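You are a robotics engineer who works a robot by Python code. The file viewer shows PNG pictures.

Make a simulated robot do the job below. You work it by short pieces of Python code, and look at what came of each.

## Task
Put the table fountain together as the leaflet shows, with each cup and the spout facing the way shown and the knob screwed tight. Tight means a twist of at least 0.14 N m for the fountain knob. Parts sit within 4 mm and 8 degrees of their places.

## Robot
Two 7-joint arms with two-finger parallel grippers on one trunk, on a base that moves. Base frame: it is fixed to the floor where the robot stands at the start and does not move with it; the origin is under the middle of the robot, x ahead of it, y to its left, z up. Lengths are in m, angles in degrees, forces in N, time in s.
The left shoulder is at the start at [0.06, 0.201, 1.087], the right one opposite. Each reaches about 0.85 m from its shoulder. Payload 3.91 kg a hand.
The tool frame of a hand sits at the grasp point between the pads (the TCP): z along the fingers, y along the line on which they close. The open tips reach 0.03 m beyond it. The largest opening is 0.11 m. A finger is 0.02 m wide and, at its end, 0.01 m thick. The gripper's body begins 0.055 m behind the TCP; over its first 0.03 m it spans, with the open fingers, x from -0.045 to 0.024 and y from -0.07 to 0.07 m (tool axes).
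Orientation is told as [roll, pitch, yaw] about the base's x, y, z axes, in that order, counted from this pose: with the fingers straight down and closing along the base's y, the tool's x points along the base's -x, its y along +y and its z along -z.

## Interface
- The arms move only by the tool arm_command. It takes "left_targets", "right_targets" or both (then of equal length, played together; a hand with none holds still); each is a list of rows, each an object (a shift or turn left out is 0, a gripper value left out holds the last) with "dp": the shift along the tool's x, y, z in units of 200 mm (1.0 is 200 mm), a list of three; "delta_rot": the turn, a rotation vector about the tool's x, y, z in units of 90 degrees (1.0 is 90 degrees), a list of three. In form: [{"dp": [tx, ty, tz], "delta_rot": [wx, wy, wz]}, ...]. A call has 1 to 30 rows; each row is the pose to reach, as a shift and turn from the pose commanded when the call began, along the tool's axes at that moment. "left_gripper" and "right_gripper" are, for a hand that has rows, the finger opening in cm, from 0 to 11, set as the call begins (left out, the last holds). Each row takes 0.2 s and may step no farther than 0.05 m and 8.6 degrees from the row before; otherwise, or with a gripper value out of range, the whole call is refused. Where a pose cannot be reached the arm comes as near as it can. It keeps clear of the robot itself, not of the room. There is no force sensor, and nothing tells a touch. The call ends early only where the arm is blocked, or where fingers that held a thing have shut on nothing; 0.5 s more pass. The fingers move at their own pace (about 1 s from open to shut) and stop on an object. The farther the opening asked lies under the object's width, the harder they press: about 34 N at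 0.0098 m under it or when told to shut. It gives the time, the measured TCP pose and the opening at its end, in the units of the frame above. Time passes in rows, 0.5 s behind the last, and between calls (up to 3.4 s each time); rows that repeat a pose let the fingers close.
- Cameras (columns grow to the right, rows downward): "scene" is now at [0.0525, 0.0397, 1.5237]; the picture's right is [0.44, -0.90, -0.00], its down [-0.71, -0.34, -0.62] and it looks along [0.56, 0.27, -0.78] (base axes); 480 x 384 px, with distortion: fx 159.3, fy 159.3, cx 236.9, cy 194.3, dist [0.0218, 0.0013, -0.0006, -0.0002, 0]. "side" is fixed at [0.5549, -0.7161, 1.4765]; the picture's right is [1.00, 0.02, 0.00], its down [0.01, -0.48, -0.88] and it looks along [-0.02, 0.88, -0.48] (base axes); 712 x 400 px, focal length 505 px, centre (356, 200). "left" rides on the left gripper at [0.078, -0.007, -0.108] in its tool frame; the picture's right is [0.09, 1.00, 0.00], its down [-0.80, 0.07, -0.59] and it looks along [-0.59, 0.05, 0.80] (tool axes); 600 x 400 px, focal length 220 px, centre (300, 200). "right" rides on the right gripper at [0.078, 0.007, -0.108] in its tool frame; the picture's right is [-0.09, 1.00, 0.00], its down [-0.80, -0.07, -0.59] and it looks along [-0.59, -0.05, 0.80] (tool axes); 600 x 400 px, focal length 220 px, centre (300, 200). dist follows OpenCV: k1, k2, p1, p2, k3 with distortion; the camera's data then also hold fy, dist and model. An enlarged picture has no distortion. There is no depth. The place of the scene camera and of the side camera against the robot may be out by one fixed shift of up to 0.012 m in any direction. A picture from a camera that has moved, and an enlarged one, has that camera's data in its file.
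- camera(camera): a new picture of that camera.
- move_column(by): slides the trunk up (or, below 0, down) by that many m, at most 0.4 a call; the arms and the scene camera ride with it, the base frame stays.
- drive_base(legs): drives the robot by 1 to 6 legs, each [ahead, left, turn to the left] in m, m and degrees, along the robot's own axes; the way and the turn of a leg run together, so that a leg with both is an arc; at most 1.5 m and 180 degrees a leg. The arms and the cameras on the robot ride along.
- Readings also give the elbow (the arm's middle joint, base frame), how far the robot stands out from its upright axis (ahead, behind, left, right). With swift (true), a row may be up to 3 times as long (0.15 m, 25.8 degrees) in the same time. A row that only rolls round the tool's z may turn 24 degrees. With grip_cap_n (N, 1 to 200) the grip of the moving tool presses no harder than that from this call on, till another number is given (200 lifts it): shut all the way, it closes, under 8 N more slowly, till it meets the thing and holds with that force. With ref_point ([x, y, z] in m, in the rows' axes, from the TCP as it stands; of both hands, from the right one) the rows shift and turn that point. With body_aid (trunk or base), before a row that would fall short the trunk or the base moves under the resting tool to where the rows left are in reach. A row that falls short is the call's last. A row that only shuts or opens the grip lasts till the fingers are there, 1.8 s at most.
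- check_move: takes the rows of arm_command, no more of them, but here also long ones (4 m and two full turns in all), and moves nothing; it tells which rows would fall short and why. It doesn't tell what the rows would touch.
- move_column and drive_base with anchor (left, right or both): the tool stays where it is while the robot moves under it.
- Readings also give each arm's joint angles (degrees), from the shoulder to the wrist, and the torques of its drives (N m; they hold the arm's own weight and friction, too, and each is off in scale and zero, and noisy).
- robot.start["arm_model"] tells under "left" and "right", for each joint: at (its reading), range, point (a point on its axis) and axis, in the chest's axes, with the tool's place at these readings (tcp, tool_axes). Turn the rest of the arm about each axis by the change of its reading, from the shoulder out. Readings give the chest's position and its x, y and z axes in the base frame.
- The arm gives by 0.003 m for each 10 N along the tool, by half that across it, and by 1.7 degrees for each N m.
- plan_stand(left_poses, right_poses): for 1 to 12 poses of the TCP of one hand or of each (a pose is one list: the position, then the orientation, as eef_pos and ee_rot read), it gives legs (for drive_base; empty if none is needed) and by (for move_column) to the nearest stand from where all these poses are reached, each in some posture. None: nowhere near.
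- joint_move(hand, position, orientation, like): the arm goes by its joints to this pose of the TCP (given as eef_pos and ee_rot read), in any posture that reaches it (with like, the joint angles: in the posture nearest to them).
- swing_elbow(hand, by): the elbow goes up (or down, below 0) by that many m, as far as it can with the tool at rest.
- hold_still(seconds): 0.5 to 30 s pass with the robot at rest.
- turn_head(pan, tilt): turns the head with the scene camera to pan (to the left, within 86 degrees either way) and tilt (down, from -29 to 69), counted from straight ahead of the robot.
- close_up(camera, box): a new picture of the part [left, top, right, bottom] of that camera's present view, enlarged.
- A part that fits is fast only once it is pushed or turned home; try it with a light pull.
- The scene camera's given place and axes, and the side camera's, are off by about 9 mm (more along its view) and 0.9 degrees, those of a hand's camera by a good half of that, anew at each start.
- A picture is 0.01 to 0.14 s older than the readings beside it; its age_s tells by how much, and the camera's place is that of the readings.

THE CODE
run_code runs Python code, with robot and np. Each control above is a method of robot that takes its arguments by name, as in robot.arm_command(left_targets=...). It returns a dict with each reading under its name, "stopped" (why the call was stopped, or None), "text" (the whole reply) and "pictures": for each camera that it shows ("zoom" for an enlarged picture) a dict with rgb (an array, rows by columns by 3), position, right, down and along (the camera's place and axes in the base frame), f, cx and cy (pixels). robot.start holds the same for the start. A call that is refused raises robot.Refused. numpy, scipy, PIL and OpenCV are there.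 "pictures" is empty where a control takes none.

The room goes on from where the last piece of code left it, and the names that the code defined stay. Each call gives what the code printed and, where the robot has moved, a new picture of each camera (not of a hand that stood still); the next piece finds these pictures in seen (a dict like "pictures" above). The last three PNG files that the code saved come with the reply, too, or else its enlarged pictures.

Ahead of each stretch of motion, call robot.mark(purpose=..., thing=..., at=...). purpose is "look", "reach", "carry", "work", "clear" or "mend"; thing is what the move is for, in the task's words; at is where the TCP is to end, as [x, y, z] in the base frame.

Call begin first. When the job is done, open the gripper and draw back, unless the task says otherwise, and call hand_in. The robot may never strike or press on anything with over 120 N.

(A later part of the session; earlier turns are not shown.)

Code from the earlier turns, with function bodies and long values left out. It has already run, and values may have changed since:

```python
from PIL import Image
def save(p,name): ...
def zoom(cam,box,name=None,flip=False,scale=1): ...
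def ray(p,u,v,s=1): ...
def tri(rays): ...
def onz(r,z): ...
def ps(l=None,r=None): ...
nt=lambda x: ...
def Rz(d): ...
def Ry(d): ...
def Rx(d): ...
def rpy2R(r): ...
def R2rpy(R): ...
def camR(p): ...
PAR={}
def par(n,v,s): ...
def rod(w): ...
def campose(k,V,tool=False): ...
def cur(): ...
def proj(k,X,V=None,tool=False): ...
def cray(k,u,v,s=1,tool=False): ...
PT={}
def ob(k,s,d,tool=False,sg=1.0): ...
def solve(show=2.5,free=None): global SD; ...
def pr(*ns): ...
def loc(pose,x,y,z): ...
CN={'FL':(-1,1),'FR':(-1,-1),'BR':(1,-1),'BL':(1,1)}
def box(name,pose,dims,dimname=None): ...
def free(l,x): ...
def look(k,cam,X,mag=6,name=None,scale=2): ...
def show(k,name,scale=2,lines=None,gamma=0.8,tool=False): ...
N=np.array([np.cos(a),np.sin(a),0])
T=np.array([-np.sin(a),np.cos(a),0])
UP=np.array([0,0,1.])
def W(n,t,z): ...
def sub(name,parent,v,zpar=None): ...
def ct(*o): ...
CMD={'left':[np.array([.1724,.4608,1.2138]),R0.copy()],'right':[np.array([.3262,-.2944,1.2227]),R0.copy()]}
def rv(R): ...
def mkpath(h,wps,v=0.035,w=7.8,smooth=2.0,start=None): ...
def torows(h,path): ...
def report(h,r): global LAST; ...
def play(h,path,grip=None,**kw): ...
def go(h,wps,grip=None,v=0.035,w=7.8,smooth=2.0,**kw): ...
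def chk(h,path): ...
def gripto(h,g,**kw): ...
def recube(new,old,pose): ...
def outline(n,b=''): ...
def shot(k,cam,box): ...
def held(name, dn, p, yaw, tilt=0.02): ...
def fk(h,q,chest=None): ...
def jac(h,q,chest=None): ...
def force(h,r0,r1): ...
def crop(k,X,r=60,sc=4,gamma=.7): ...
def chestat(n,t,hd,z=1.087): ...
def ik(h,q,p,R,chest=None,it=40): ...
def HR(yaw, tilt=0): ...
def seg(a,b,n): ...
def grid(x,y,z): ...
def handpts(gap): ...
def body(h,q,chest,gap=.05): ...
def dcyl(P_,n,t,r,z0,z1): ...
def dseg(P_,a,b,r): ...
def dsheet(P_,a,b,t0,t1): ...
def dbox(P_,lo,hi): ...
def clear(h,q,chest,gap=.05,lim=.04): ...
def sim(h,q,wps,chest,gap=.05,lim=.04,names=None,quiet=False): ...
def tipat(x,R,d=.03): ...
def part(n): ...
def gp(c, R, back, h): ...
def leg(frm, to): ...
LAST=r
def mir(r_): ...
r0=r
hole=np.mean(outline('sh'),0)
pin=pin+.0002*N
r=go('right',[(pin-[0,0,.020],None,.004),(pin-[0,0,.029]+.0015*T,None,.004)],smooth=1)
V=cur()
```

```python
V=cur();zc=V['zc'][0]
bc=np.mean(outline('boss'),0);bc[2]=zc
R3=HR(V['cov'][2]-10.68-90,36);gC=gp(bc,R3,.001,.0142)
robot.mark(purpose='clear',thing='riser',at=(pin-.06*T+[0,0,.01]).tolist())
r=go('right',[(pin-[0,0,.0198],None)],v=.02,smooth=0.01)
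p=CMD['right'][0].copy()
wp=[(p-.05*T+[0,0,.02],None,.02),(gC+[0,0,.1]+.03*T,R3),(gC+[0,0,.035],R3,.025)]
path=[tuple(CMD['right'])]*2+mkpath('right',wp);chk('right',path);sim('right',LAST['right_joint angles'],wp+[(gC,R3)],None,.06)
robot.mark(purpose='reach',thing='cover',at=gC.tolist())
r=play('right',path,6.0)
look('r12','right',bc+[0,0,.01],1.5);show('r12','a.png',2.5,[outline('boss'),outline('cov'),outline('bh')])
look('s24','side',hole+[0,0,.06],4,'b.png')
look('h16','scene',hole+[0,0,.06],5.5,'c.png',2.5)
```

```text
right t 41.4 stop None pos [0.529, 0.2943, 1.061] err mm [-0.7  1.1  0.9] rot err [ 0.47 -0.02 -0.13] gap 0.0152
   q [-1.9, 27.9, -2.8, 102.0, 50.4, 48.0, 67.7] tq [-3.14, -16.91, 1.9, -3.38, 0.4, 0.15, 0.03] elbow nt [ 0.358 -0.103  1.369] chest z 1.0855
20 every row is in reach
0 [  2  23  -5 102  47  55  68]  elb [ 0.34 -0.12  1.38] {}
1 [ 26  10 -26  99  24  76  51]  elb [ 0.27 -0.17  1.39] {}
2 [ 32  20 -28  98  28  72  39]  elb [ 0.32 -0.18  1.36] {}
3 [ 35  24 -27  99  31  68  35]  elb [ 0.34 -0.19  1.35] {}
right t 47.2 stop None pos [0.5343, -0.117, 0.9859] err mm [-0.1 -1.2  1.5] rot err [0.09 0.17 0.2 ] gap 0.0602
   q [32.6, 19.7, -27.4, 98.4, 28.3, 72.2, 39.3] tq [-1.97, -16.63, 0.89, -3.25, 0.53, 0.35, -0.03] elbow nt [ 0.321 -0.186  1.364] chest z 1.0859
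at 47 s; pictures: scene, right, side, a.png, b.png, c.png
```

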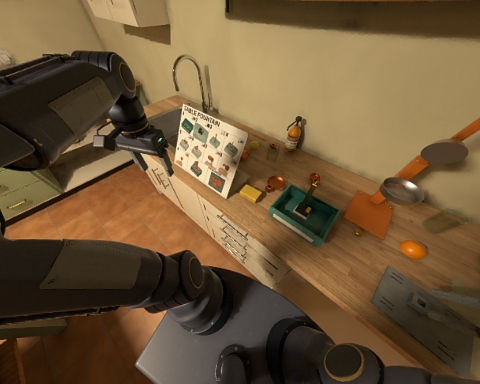

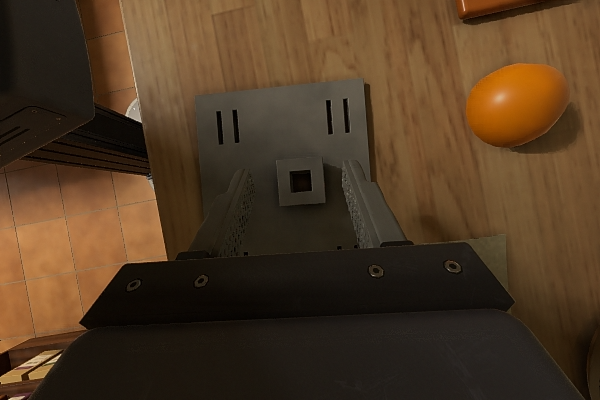

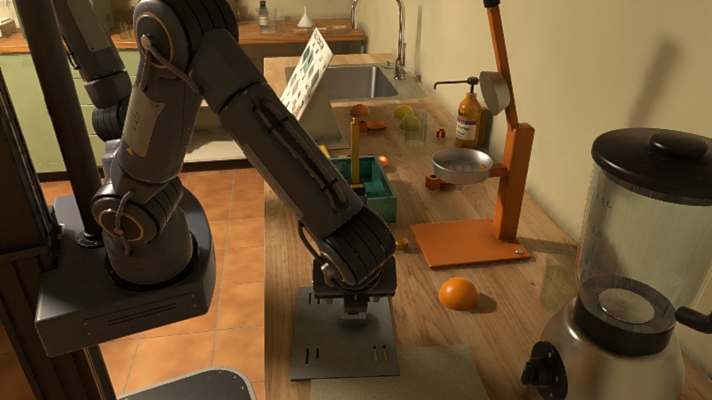

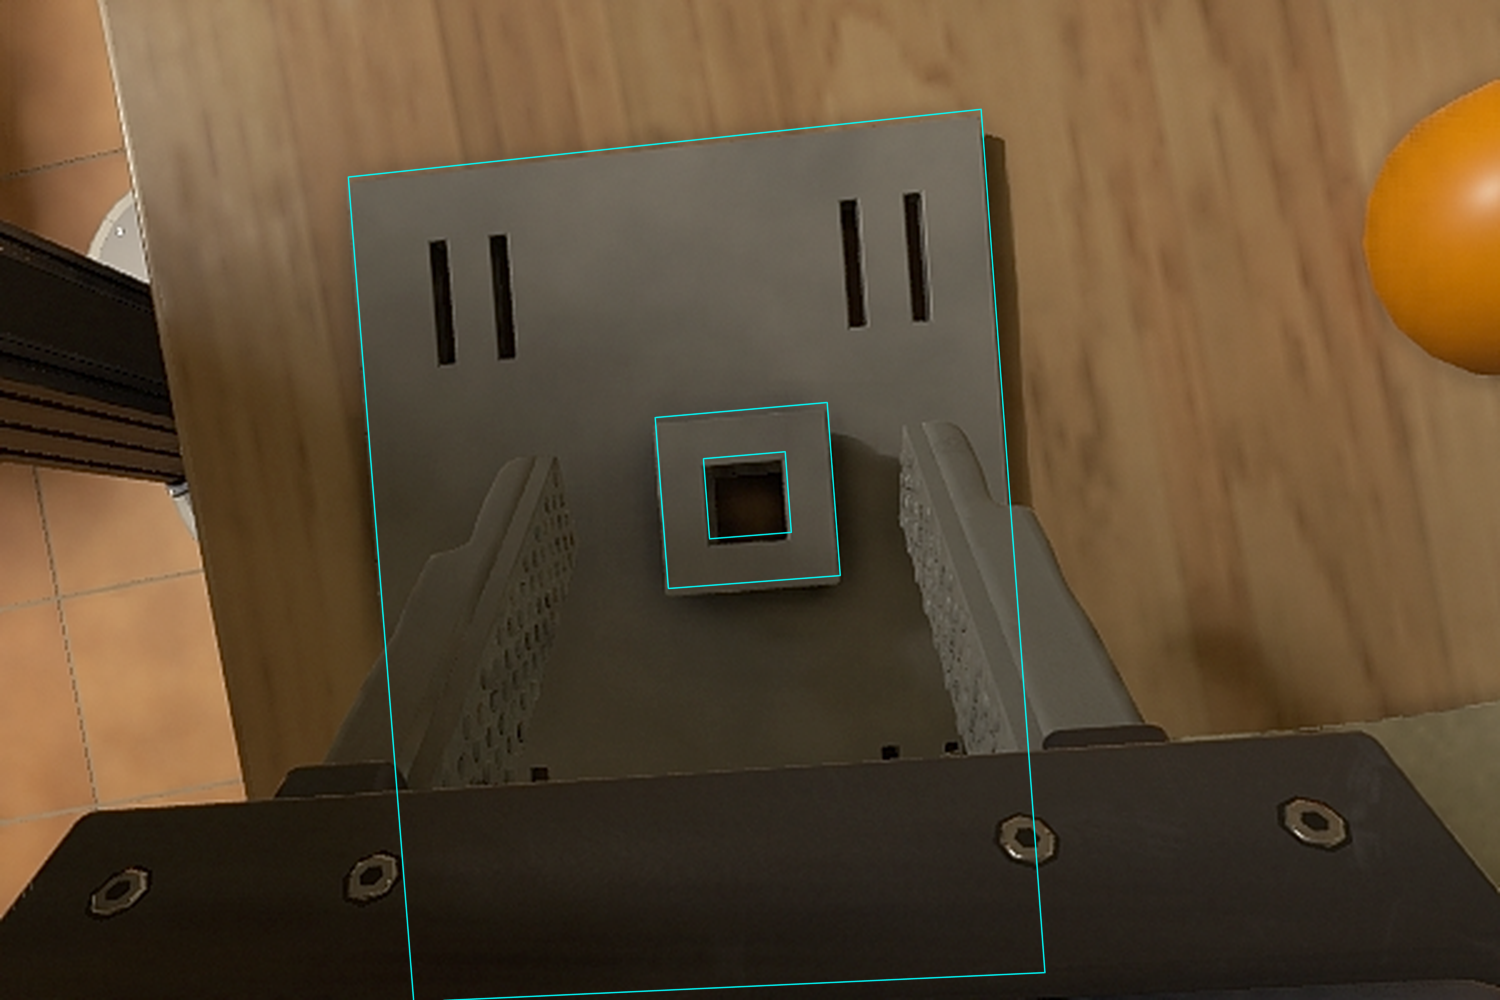

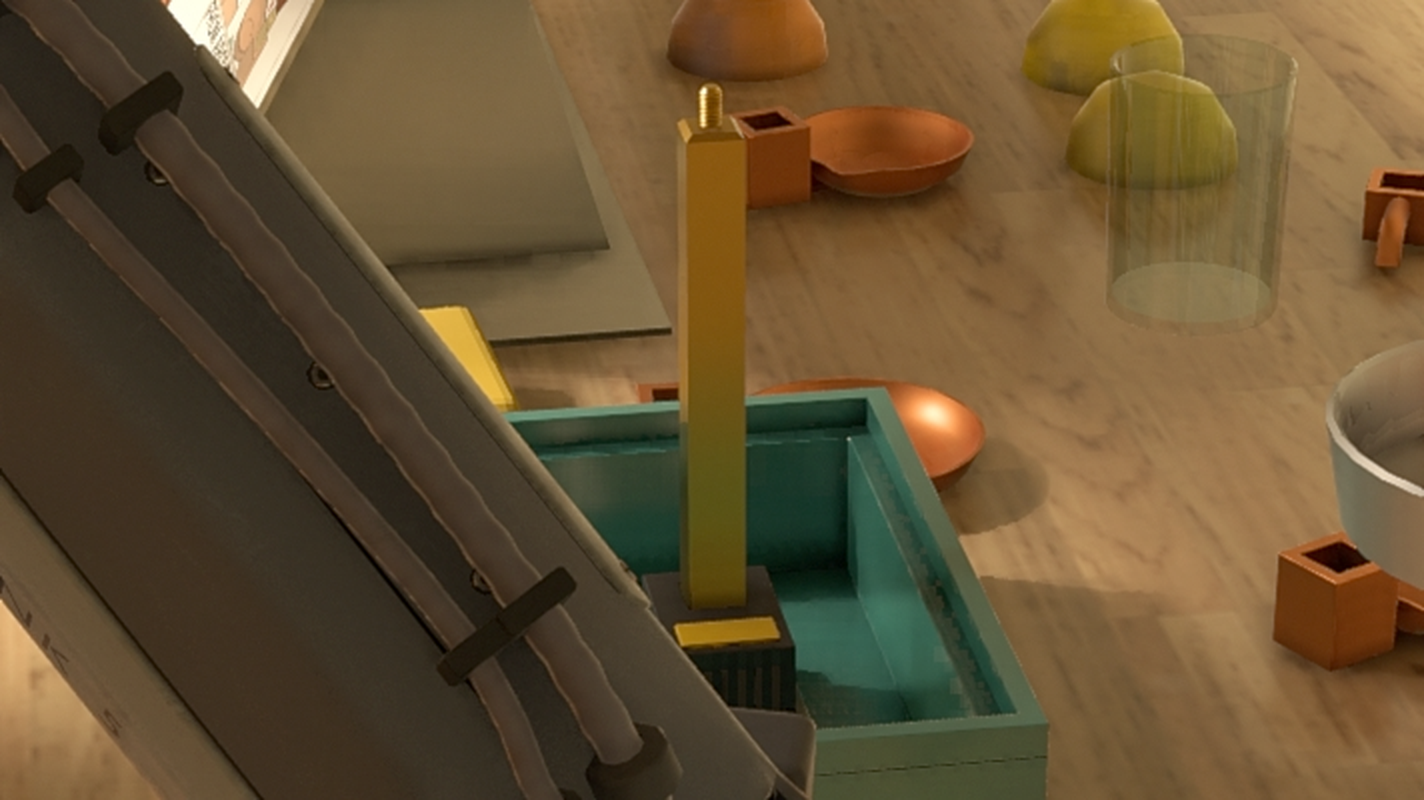

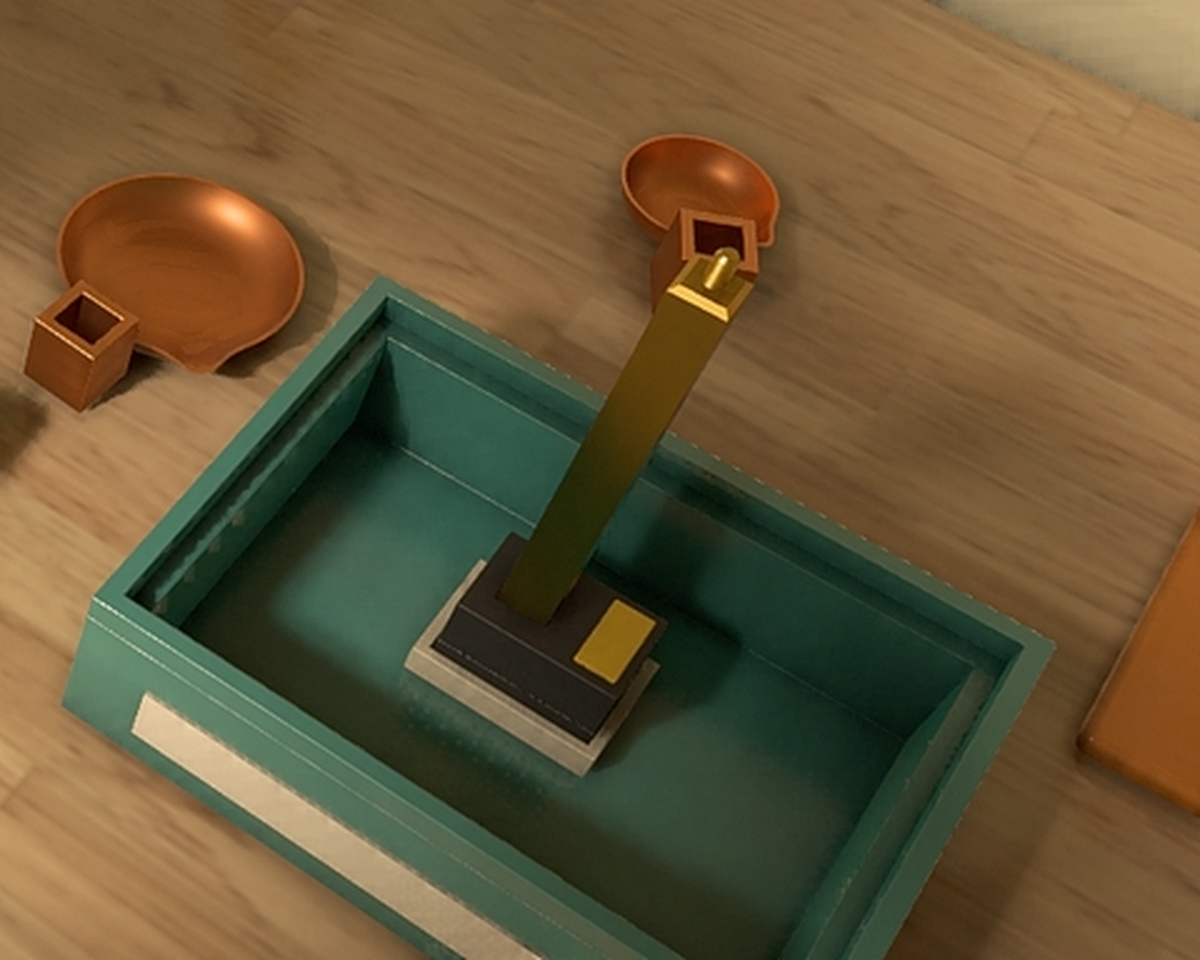

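```python
held('rs','rv_d',hole-[0,0,.0195],10.9)
ob('s24',2,{'rs_FR':(685,142),'rs_BR':(746,138),'rs_FL':(677,126)})
ob('h16',2.5,{'rs_FL':(666,292),'rs_FR':(726,322),'rs_BR':(753,285),'fr_FL':(410,648),'fr_FR':(590,762),'bas_FL':(92,598),'bas_BL':(381,275),'bas_BR':(1056,645)})
PAR['rs'][2][:]=[.0004,.0004,.005,.5,.02,.02]
ob('r12',2.5,{'cov_FL':(349,180),'cov_BL':(980,116),'boss_FL':(655,422),'boss_BL':(828,408),'boss_BR':(840,582),'boss_FR':(665,595)})
solve();pr('rs','zc','boss','cov','cov_d');print(nt(np.mean(outline('rs'),0)),nt(np.mean(outline('sh'),0)))
r=go('right',[(gC,R3)],v=.014,smooth=1.5)
r=gripto('right',0);r0=r
look('r13','right',bc+[0,0,.01],1.5)
assert .034<r['right_finger_gap']<.04
top=np.mean(outline('rs'),0)+[0,0,.002]
robot.mark(purpose='carry',thing='cover',at=[top[0],top[1]-.017,1.0])
r=go('right',[(gC+[0,0,.045],R3)],v=.014,smooth=2);force('right',r0,r)
look('r14','right',bc+[0,0,.055],1.5);show('r14','a.png',2.5,[np.array(outline(n))+[0,0,.045] for n in('boss','cov','bh')])
look('s25','side',bc+[0,0,.04],3);show('s25','b.png',2,[np.array(outline(n))+[0,0,.045] for n in('boss','cov')])
```

```text
rms 0.5076414861435944
   h11 cupL_FR [0.7 2.9]
rs [ 0.5246  0.3184  0.9356 10.962   0.0032 -0.0026] +- [0.0004 0.0004 0.0009 0.4805 0.0049 0.004 ]
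zc [0.9109] +- [0.0007]
boss [0.0159 0.0143 0.0376 0.0375 0.0234] +- [0.0002 0.0003 0.0002 0.0002 0.0004]
cov [ 0.5183 -0.115   4.2864] +- [0.0005 0.0005 0.0936]
cov_d [0.153  0.2033 0.0055] +- [0.0004 0.0004 0.0004]
[0.5741 0.2153 1.0936] [0.5745 0.2157 0.9539]
right t 48.3 stop None pos [0.5339, -0.1149, 0.9493] err mm [-0.5  0.9 -0.1] rot err [0.19 0.18 0.2 ] gap 0.0602
   q [34.6, 24.1, -26.7, 99.5, 30.9, 68.2, 35.2] tq [-1.72, -19.17, 0.66, -3.0, 0.45, 0.4, 0.03] elbow nt [ 0.337 -0.194  1.349] chest z 1.0859
right t 49.6 stop None pos [0.5336, -0.1152, 0.9491] err mm [-0.8  0.6 -0.3] rot err [0.09 0.17 0.2 ] gap 0.0378
   q [34.7, 24.1, -26.7, 99.6, 30.8, 68.2, 35.1] tq [-1.8, -19.18, 0.42, -3.3, 0.49, 0.6, -0.02] elbow nt [ 0.337 -0.194  1.349] chest z 1.0859
right t 51.2 stop None pos [0.5338, -0.1162, 0.9944] err mm [-0.6 -0.4 -0. ] rot err [0.09 0.17 0.3 ] gap 0.0378
   q [32.0, 18.4, -27.4, 98.2, 27.6, 73.2, 40.5] tq [-2.08, -19.0, 0.71, -3.67, 0.67, 0.7, 0.08] elbow nt [ 0.31  -0.181  1.369] chest z 1.0859
   force by hand (n,t,z) [0.6 0.5 0.7]
at 51 s; pictures: scene, right, side, a.png, b.png
```

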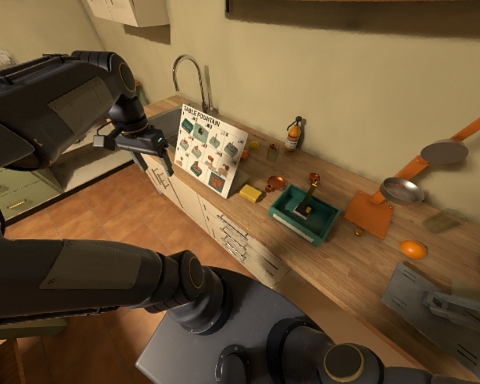

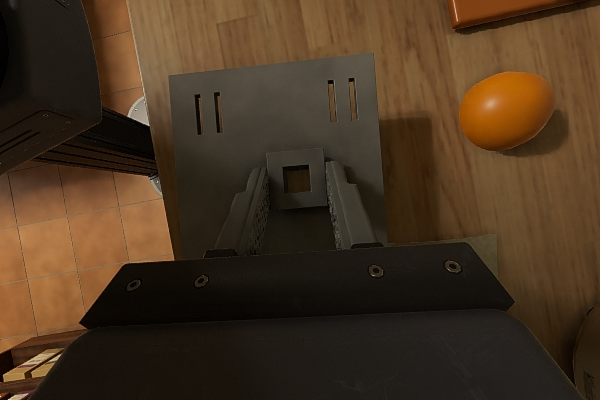

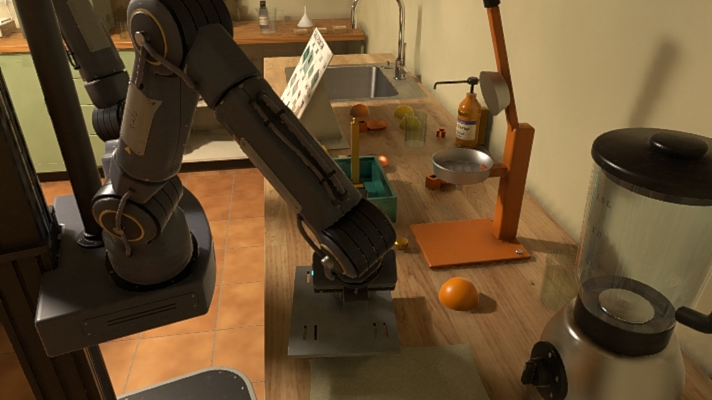

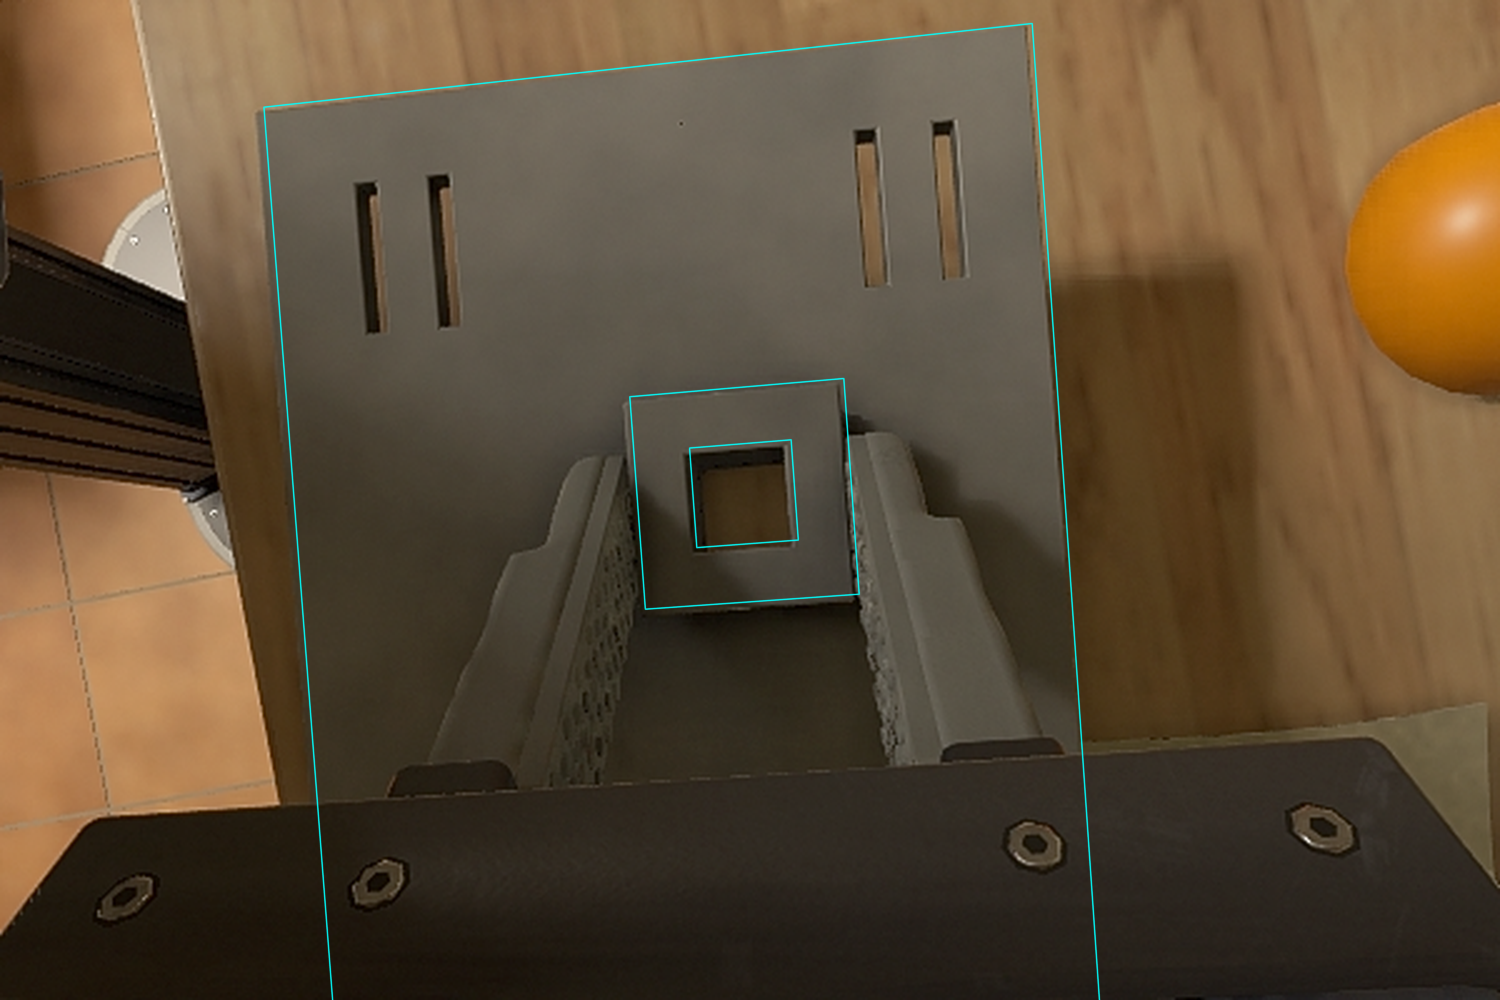

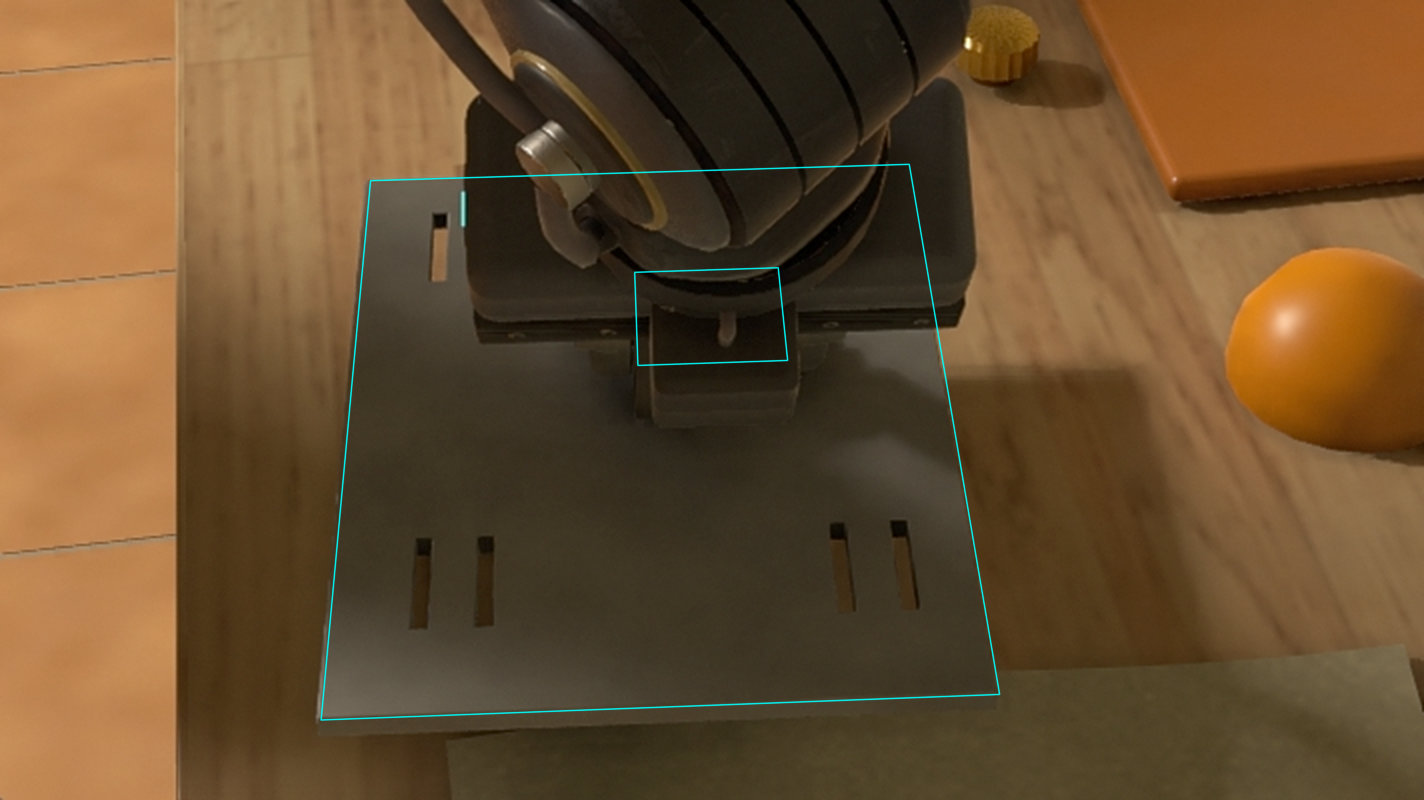

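```python
V=cur();bc=np.mean(outline('bh'),0);bc[2]=V['zc'][0]
holeT=R3.T@(bc-gC);holeT[1]=0;print(holeT)
R4=HR(-90,36)
hov=top+[0,0,.004]-R4@holeT
p=CMD['right'][0]
wp=[(W(.55,.03,hov[2]+.035),R4),(hov+[0,0,.035],R4,.03),(hov,R4,.011)]
path=mkpath('right',wp);chk('right',path);sim('right',LAST['right_joint angles'],wp+[(hov-[0,0,.135],R4)],None,.04)
r=play('right',path);r0=r
look('r15','right',top,4,'a.png')
look('r16','right',top,1.2)
look('s26','side',top-[0,0,.07],3,'b.png')
look('h17','scene',top-[0,0,.06],4,'c.png',2.5)
```

```text
[-0.0093  0.      0.0409]
20 every row is in reach
0 [-2  7 -9 93 18 74 92]  elb [ 0.25 -0.15  1.4 ] {}
1 [-16  22  -2  84  15  63 112]  elb [ 0.32 -0.09  1.39] {}
2 [-15  23  -2  88  16  57 109]  elb [ 0.33 -0.09  1.39] {}
3 [ -6  33   0 100  22  38  94]  elb [ 0.38 -0.08  1.36] {'hand/basin': 0.002}
right t 55.9 stop None pos [0.527, 0.3027, 1.1391] err mm [-0.3  1.   1. ] rot err [ 0.01 -0.08 -0.34] gap 0.0378
   q [-14.6, 22.7, -2.3, 88.5, 15.8, 57.3, 109.1] tq [-3.41, -18.31, 2.8, -6.06, 0.91, -0.23, 0.07] elbow nt [ 0.323 -0.09   1.389] chest z 1.0859
at 56 s; pictures: scene, right, side, a.png, b.png, c.png
```

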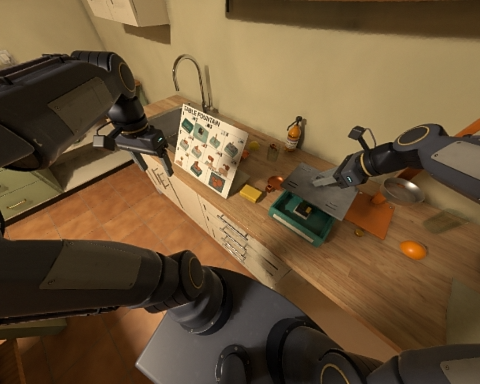

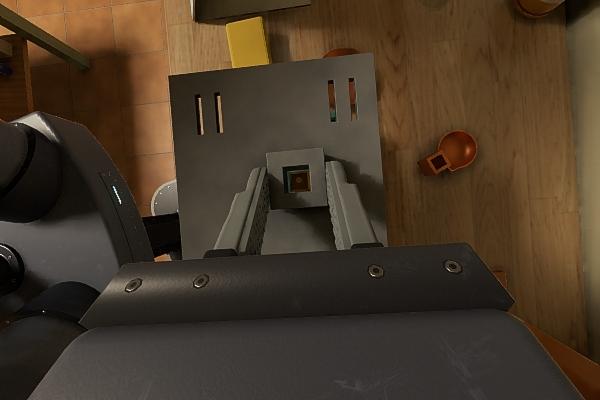

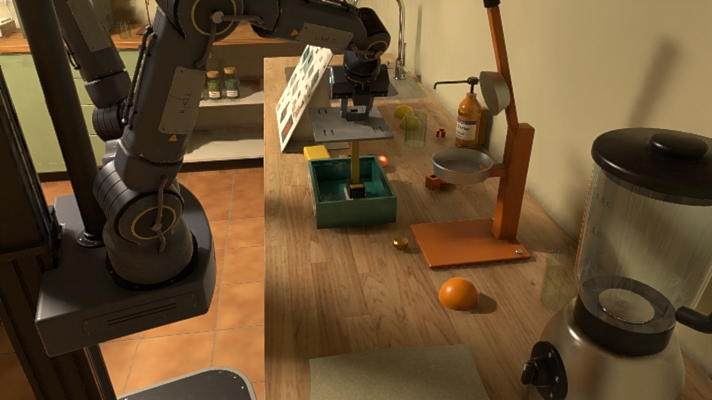

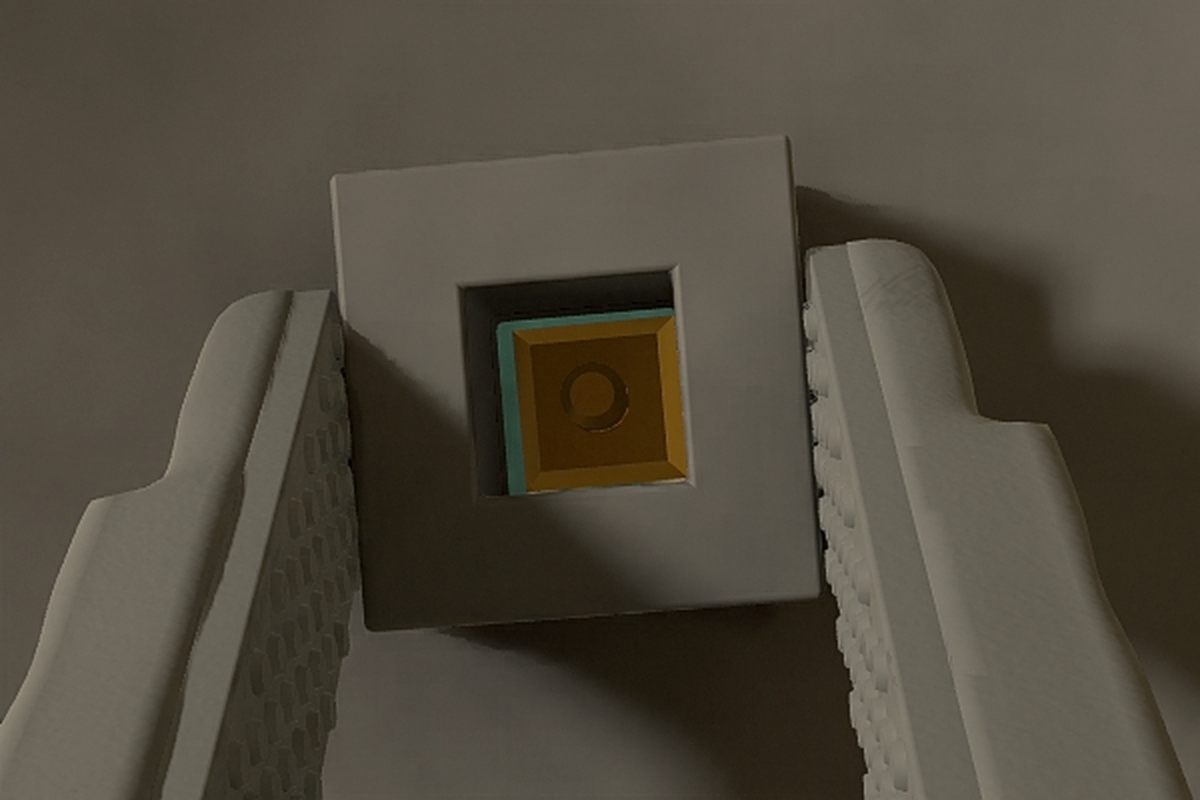

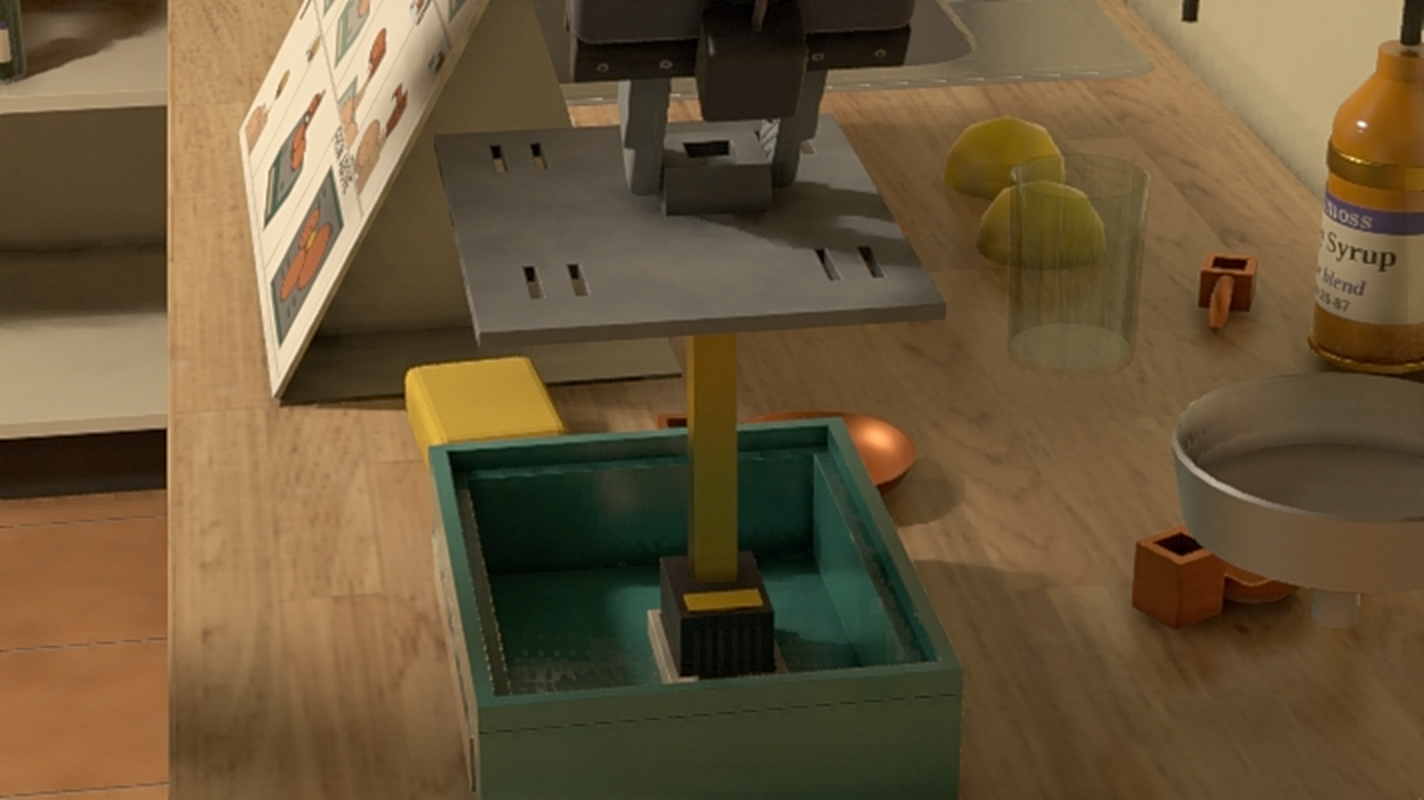

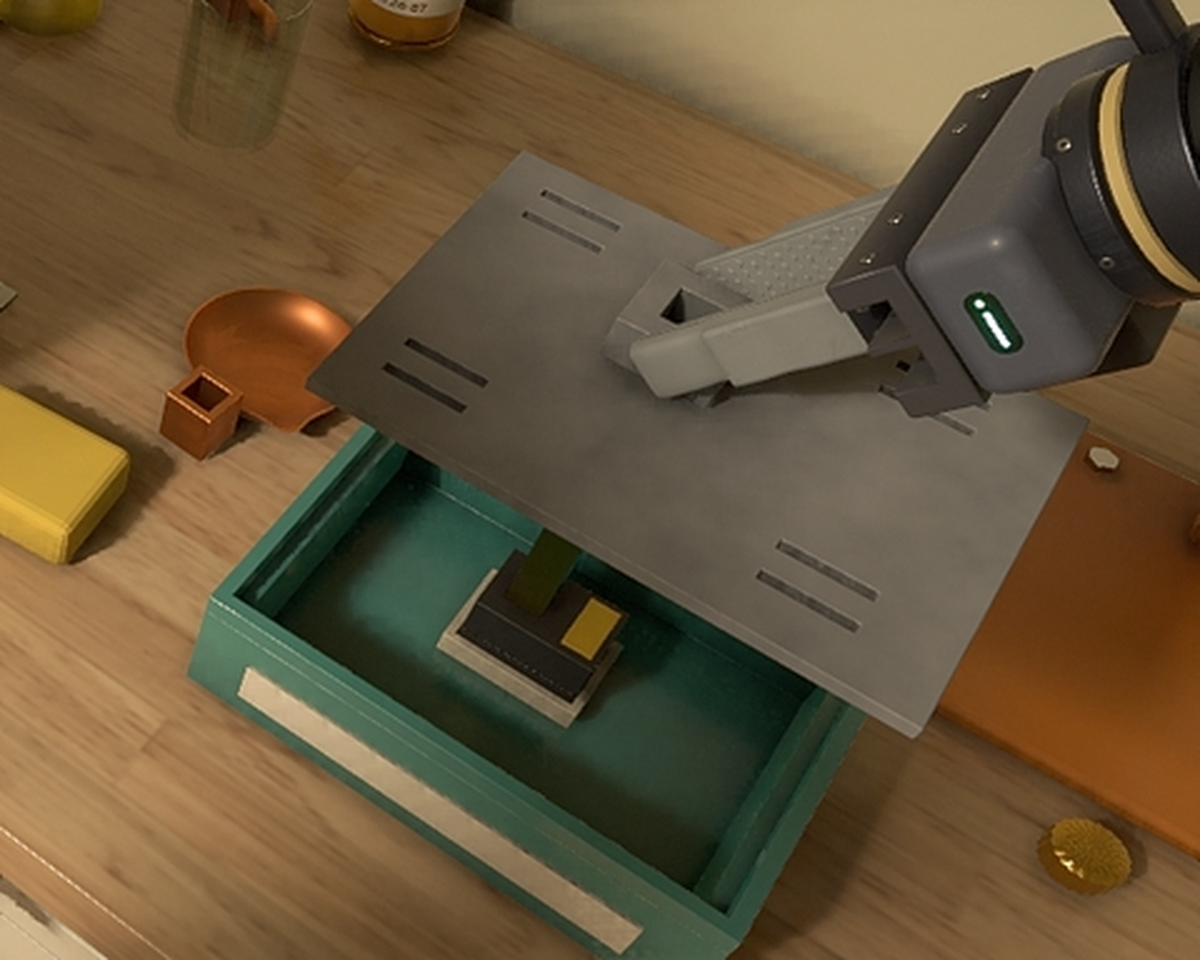

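```python
def heldcov(name,p):
    pt=held(name,'cov_d',p,10.7)
    for c,(i,j) in CN.items():
        PT[f'{name}_h{c}']=lambda V,i=i,j=j:pt(V,V['bh'][0]+i*V['bh'][2]/2,V['bh'][1]+j*V['bh'][3]/2,V['boss'][4])
        PT[f'{name}_o{c}']=lambda V,i=i,j=j:pt(V,V['boss'][0]+i*V['boss'][2]/2,V['boss'][1]+j*V['boss'][3]/2,V['boss'][4])
    return lambda:pt(cur(),PAR['bh'][0][0],PAR['bh'][0][1],0)
b=PAR['bas'][0];hb=heldcov('hc',[b[0],b[1],top[2]+.004])
ob('r15',2,{'hc_hFL':(457,284),'hc_hBL':(679,265),'hc_hBR':(695,487),'hc_hFR':(473,501),'hc_oFL':(330,175),'hc_oBL':(789,134),'hc_oBR':(821,598),'hc_oFR':(365,633),'rs_FL':(511,330),'rs_BL':(675,315),'rs_FR':(525,492),'rs_BR':(687,478)},sg=1.5)
ob('s26',2,{'hc_FL':(434,136),'hc_BL':(833,115),'hc_BR':(945,302),'hc_FR':(478,333),'hc_bBR':(945,317)})
ob('h17',2.5,{'hc_FL':(306,381),'hc_BL':(524,151),'hc_BR':(1089,421),'hc_FR':(921,732),'bas_FL':(211,596),'bas_bFL':(187,677),'fr_FL':(442,636),'fr_FR':(573,717)})
solve();pr('hc','rs','bas','bh','boss')
top=np.mean(outline('rs'),0)+[0,0,.002];print('hole-top',nt(hb()-top));v=PAR['hc'][0];b=PAR['bas'][0];print('cover-basin',nt(np.r_[v[:2]-b[:2],0]))
off=hb()-top
assert np.abs(off[:2]).max()<.002
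pc,Rc=CMD['right'];hp_=pc+Rc@holeT
Rn=rod([-v[4],-v[5],0])@Rz(b[2]-v[3])@Rc
mouth=hp_-off-Rn@holeT
seatxy=loc(b,PAR['bh'][0][0],PAR['bh'][0][1],PAR['zc'][0][0]+.0611+.005)
low=mouth+(seatxy-top);print(nt(seatxy-top))
r=go('right',[(mouth+[0,0,.001],Rn,.003),(mouth-[0,0,.008],Rn,.005),(low,Rn,.014)],smooth=1.5);force('right',r0,r)
look('r17','right',seatxy+.04*T,1.8,'a.png',2.5)
look('s27','side',seatxy-.015*N-.03*T,6,'b.png')
look('h18','scene',seatxy-.015*N-.02*T,5.5,'c.png',2.5)
```

```text
rms 0.5035288099523246
   h11 cupL_FR [0.7 2.9]
hc [ 0.5108  0.3004  1.0995 10.1644 -0.0075 -0.0078] +- [0.0004 0.0005 0.0009 0.1385 0.0032 0.0039]
rs [ 0.5246  0.3184  0.9358 10.8717  0.0033 -0.0031] +- [0.0004 0.0004 0.0009 0.406  0.0041 0.0036]
bas [ 0.5114  0.3014 10.6831] +- [0.0004 0.0004 0.066 ]
bh [0.0159 0.0143 0.0181 0.0178] +- [0.0002 0.0003 0.0002 0.0002]
boss [0.0159 0.0142 0.0376 0.0376 0.0234] +- [0.0002 0.0002 0.0002 0.0002 0.0004]
hole-top [-0.0003 -0.0005  0.0036]
cover-basin [-0.0008 -0.0008  0.    ]
[ 0.0003  0.0005 -0.1187]
right t 58.8 stop None pos [0.5284, 0.3018, 1.016] err mm [ 0.2 -0.7  0.4] rot err [-0.02  0.05 -0.1 ] gap 0.0378
   q [-6.9, 32.2, -0.1, 98.4, 22.2, 41.0, 94.3] tq [-4.0, -20.84, 3.09, -4.79, 0.76, -0.03, 0.06] elbow nt [ 0.374 -0.076  1.361] chest z 1.0859
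   force by hand (n,t,z) [-1.9 -2.2  2.5]
at 59 s; pictures: scene, right, side, a.png, b.png, c.png
```

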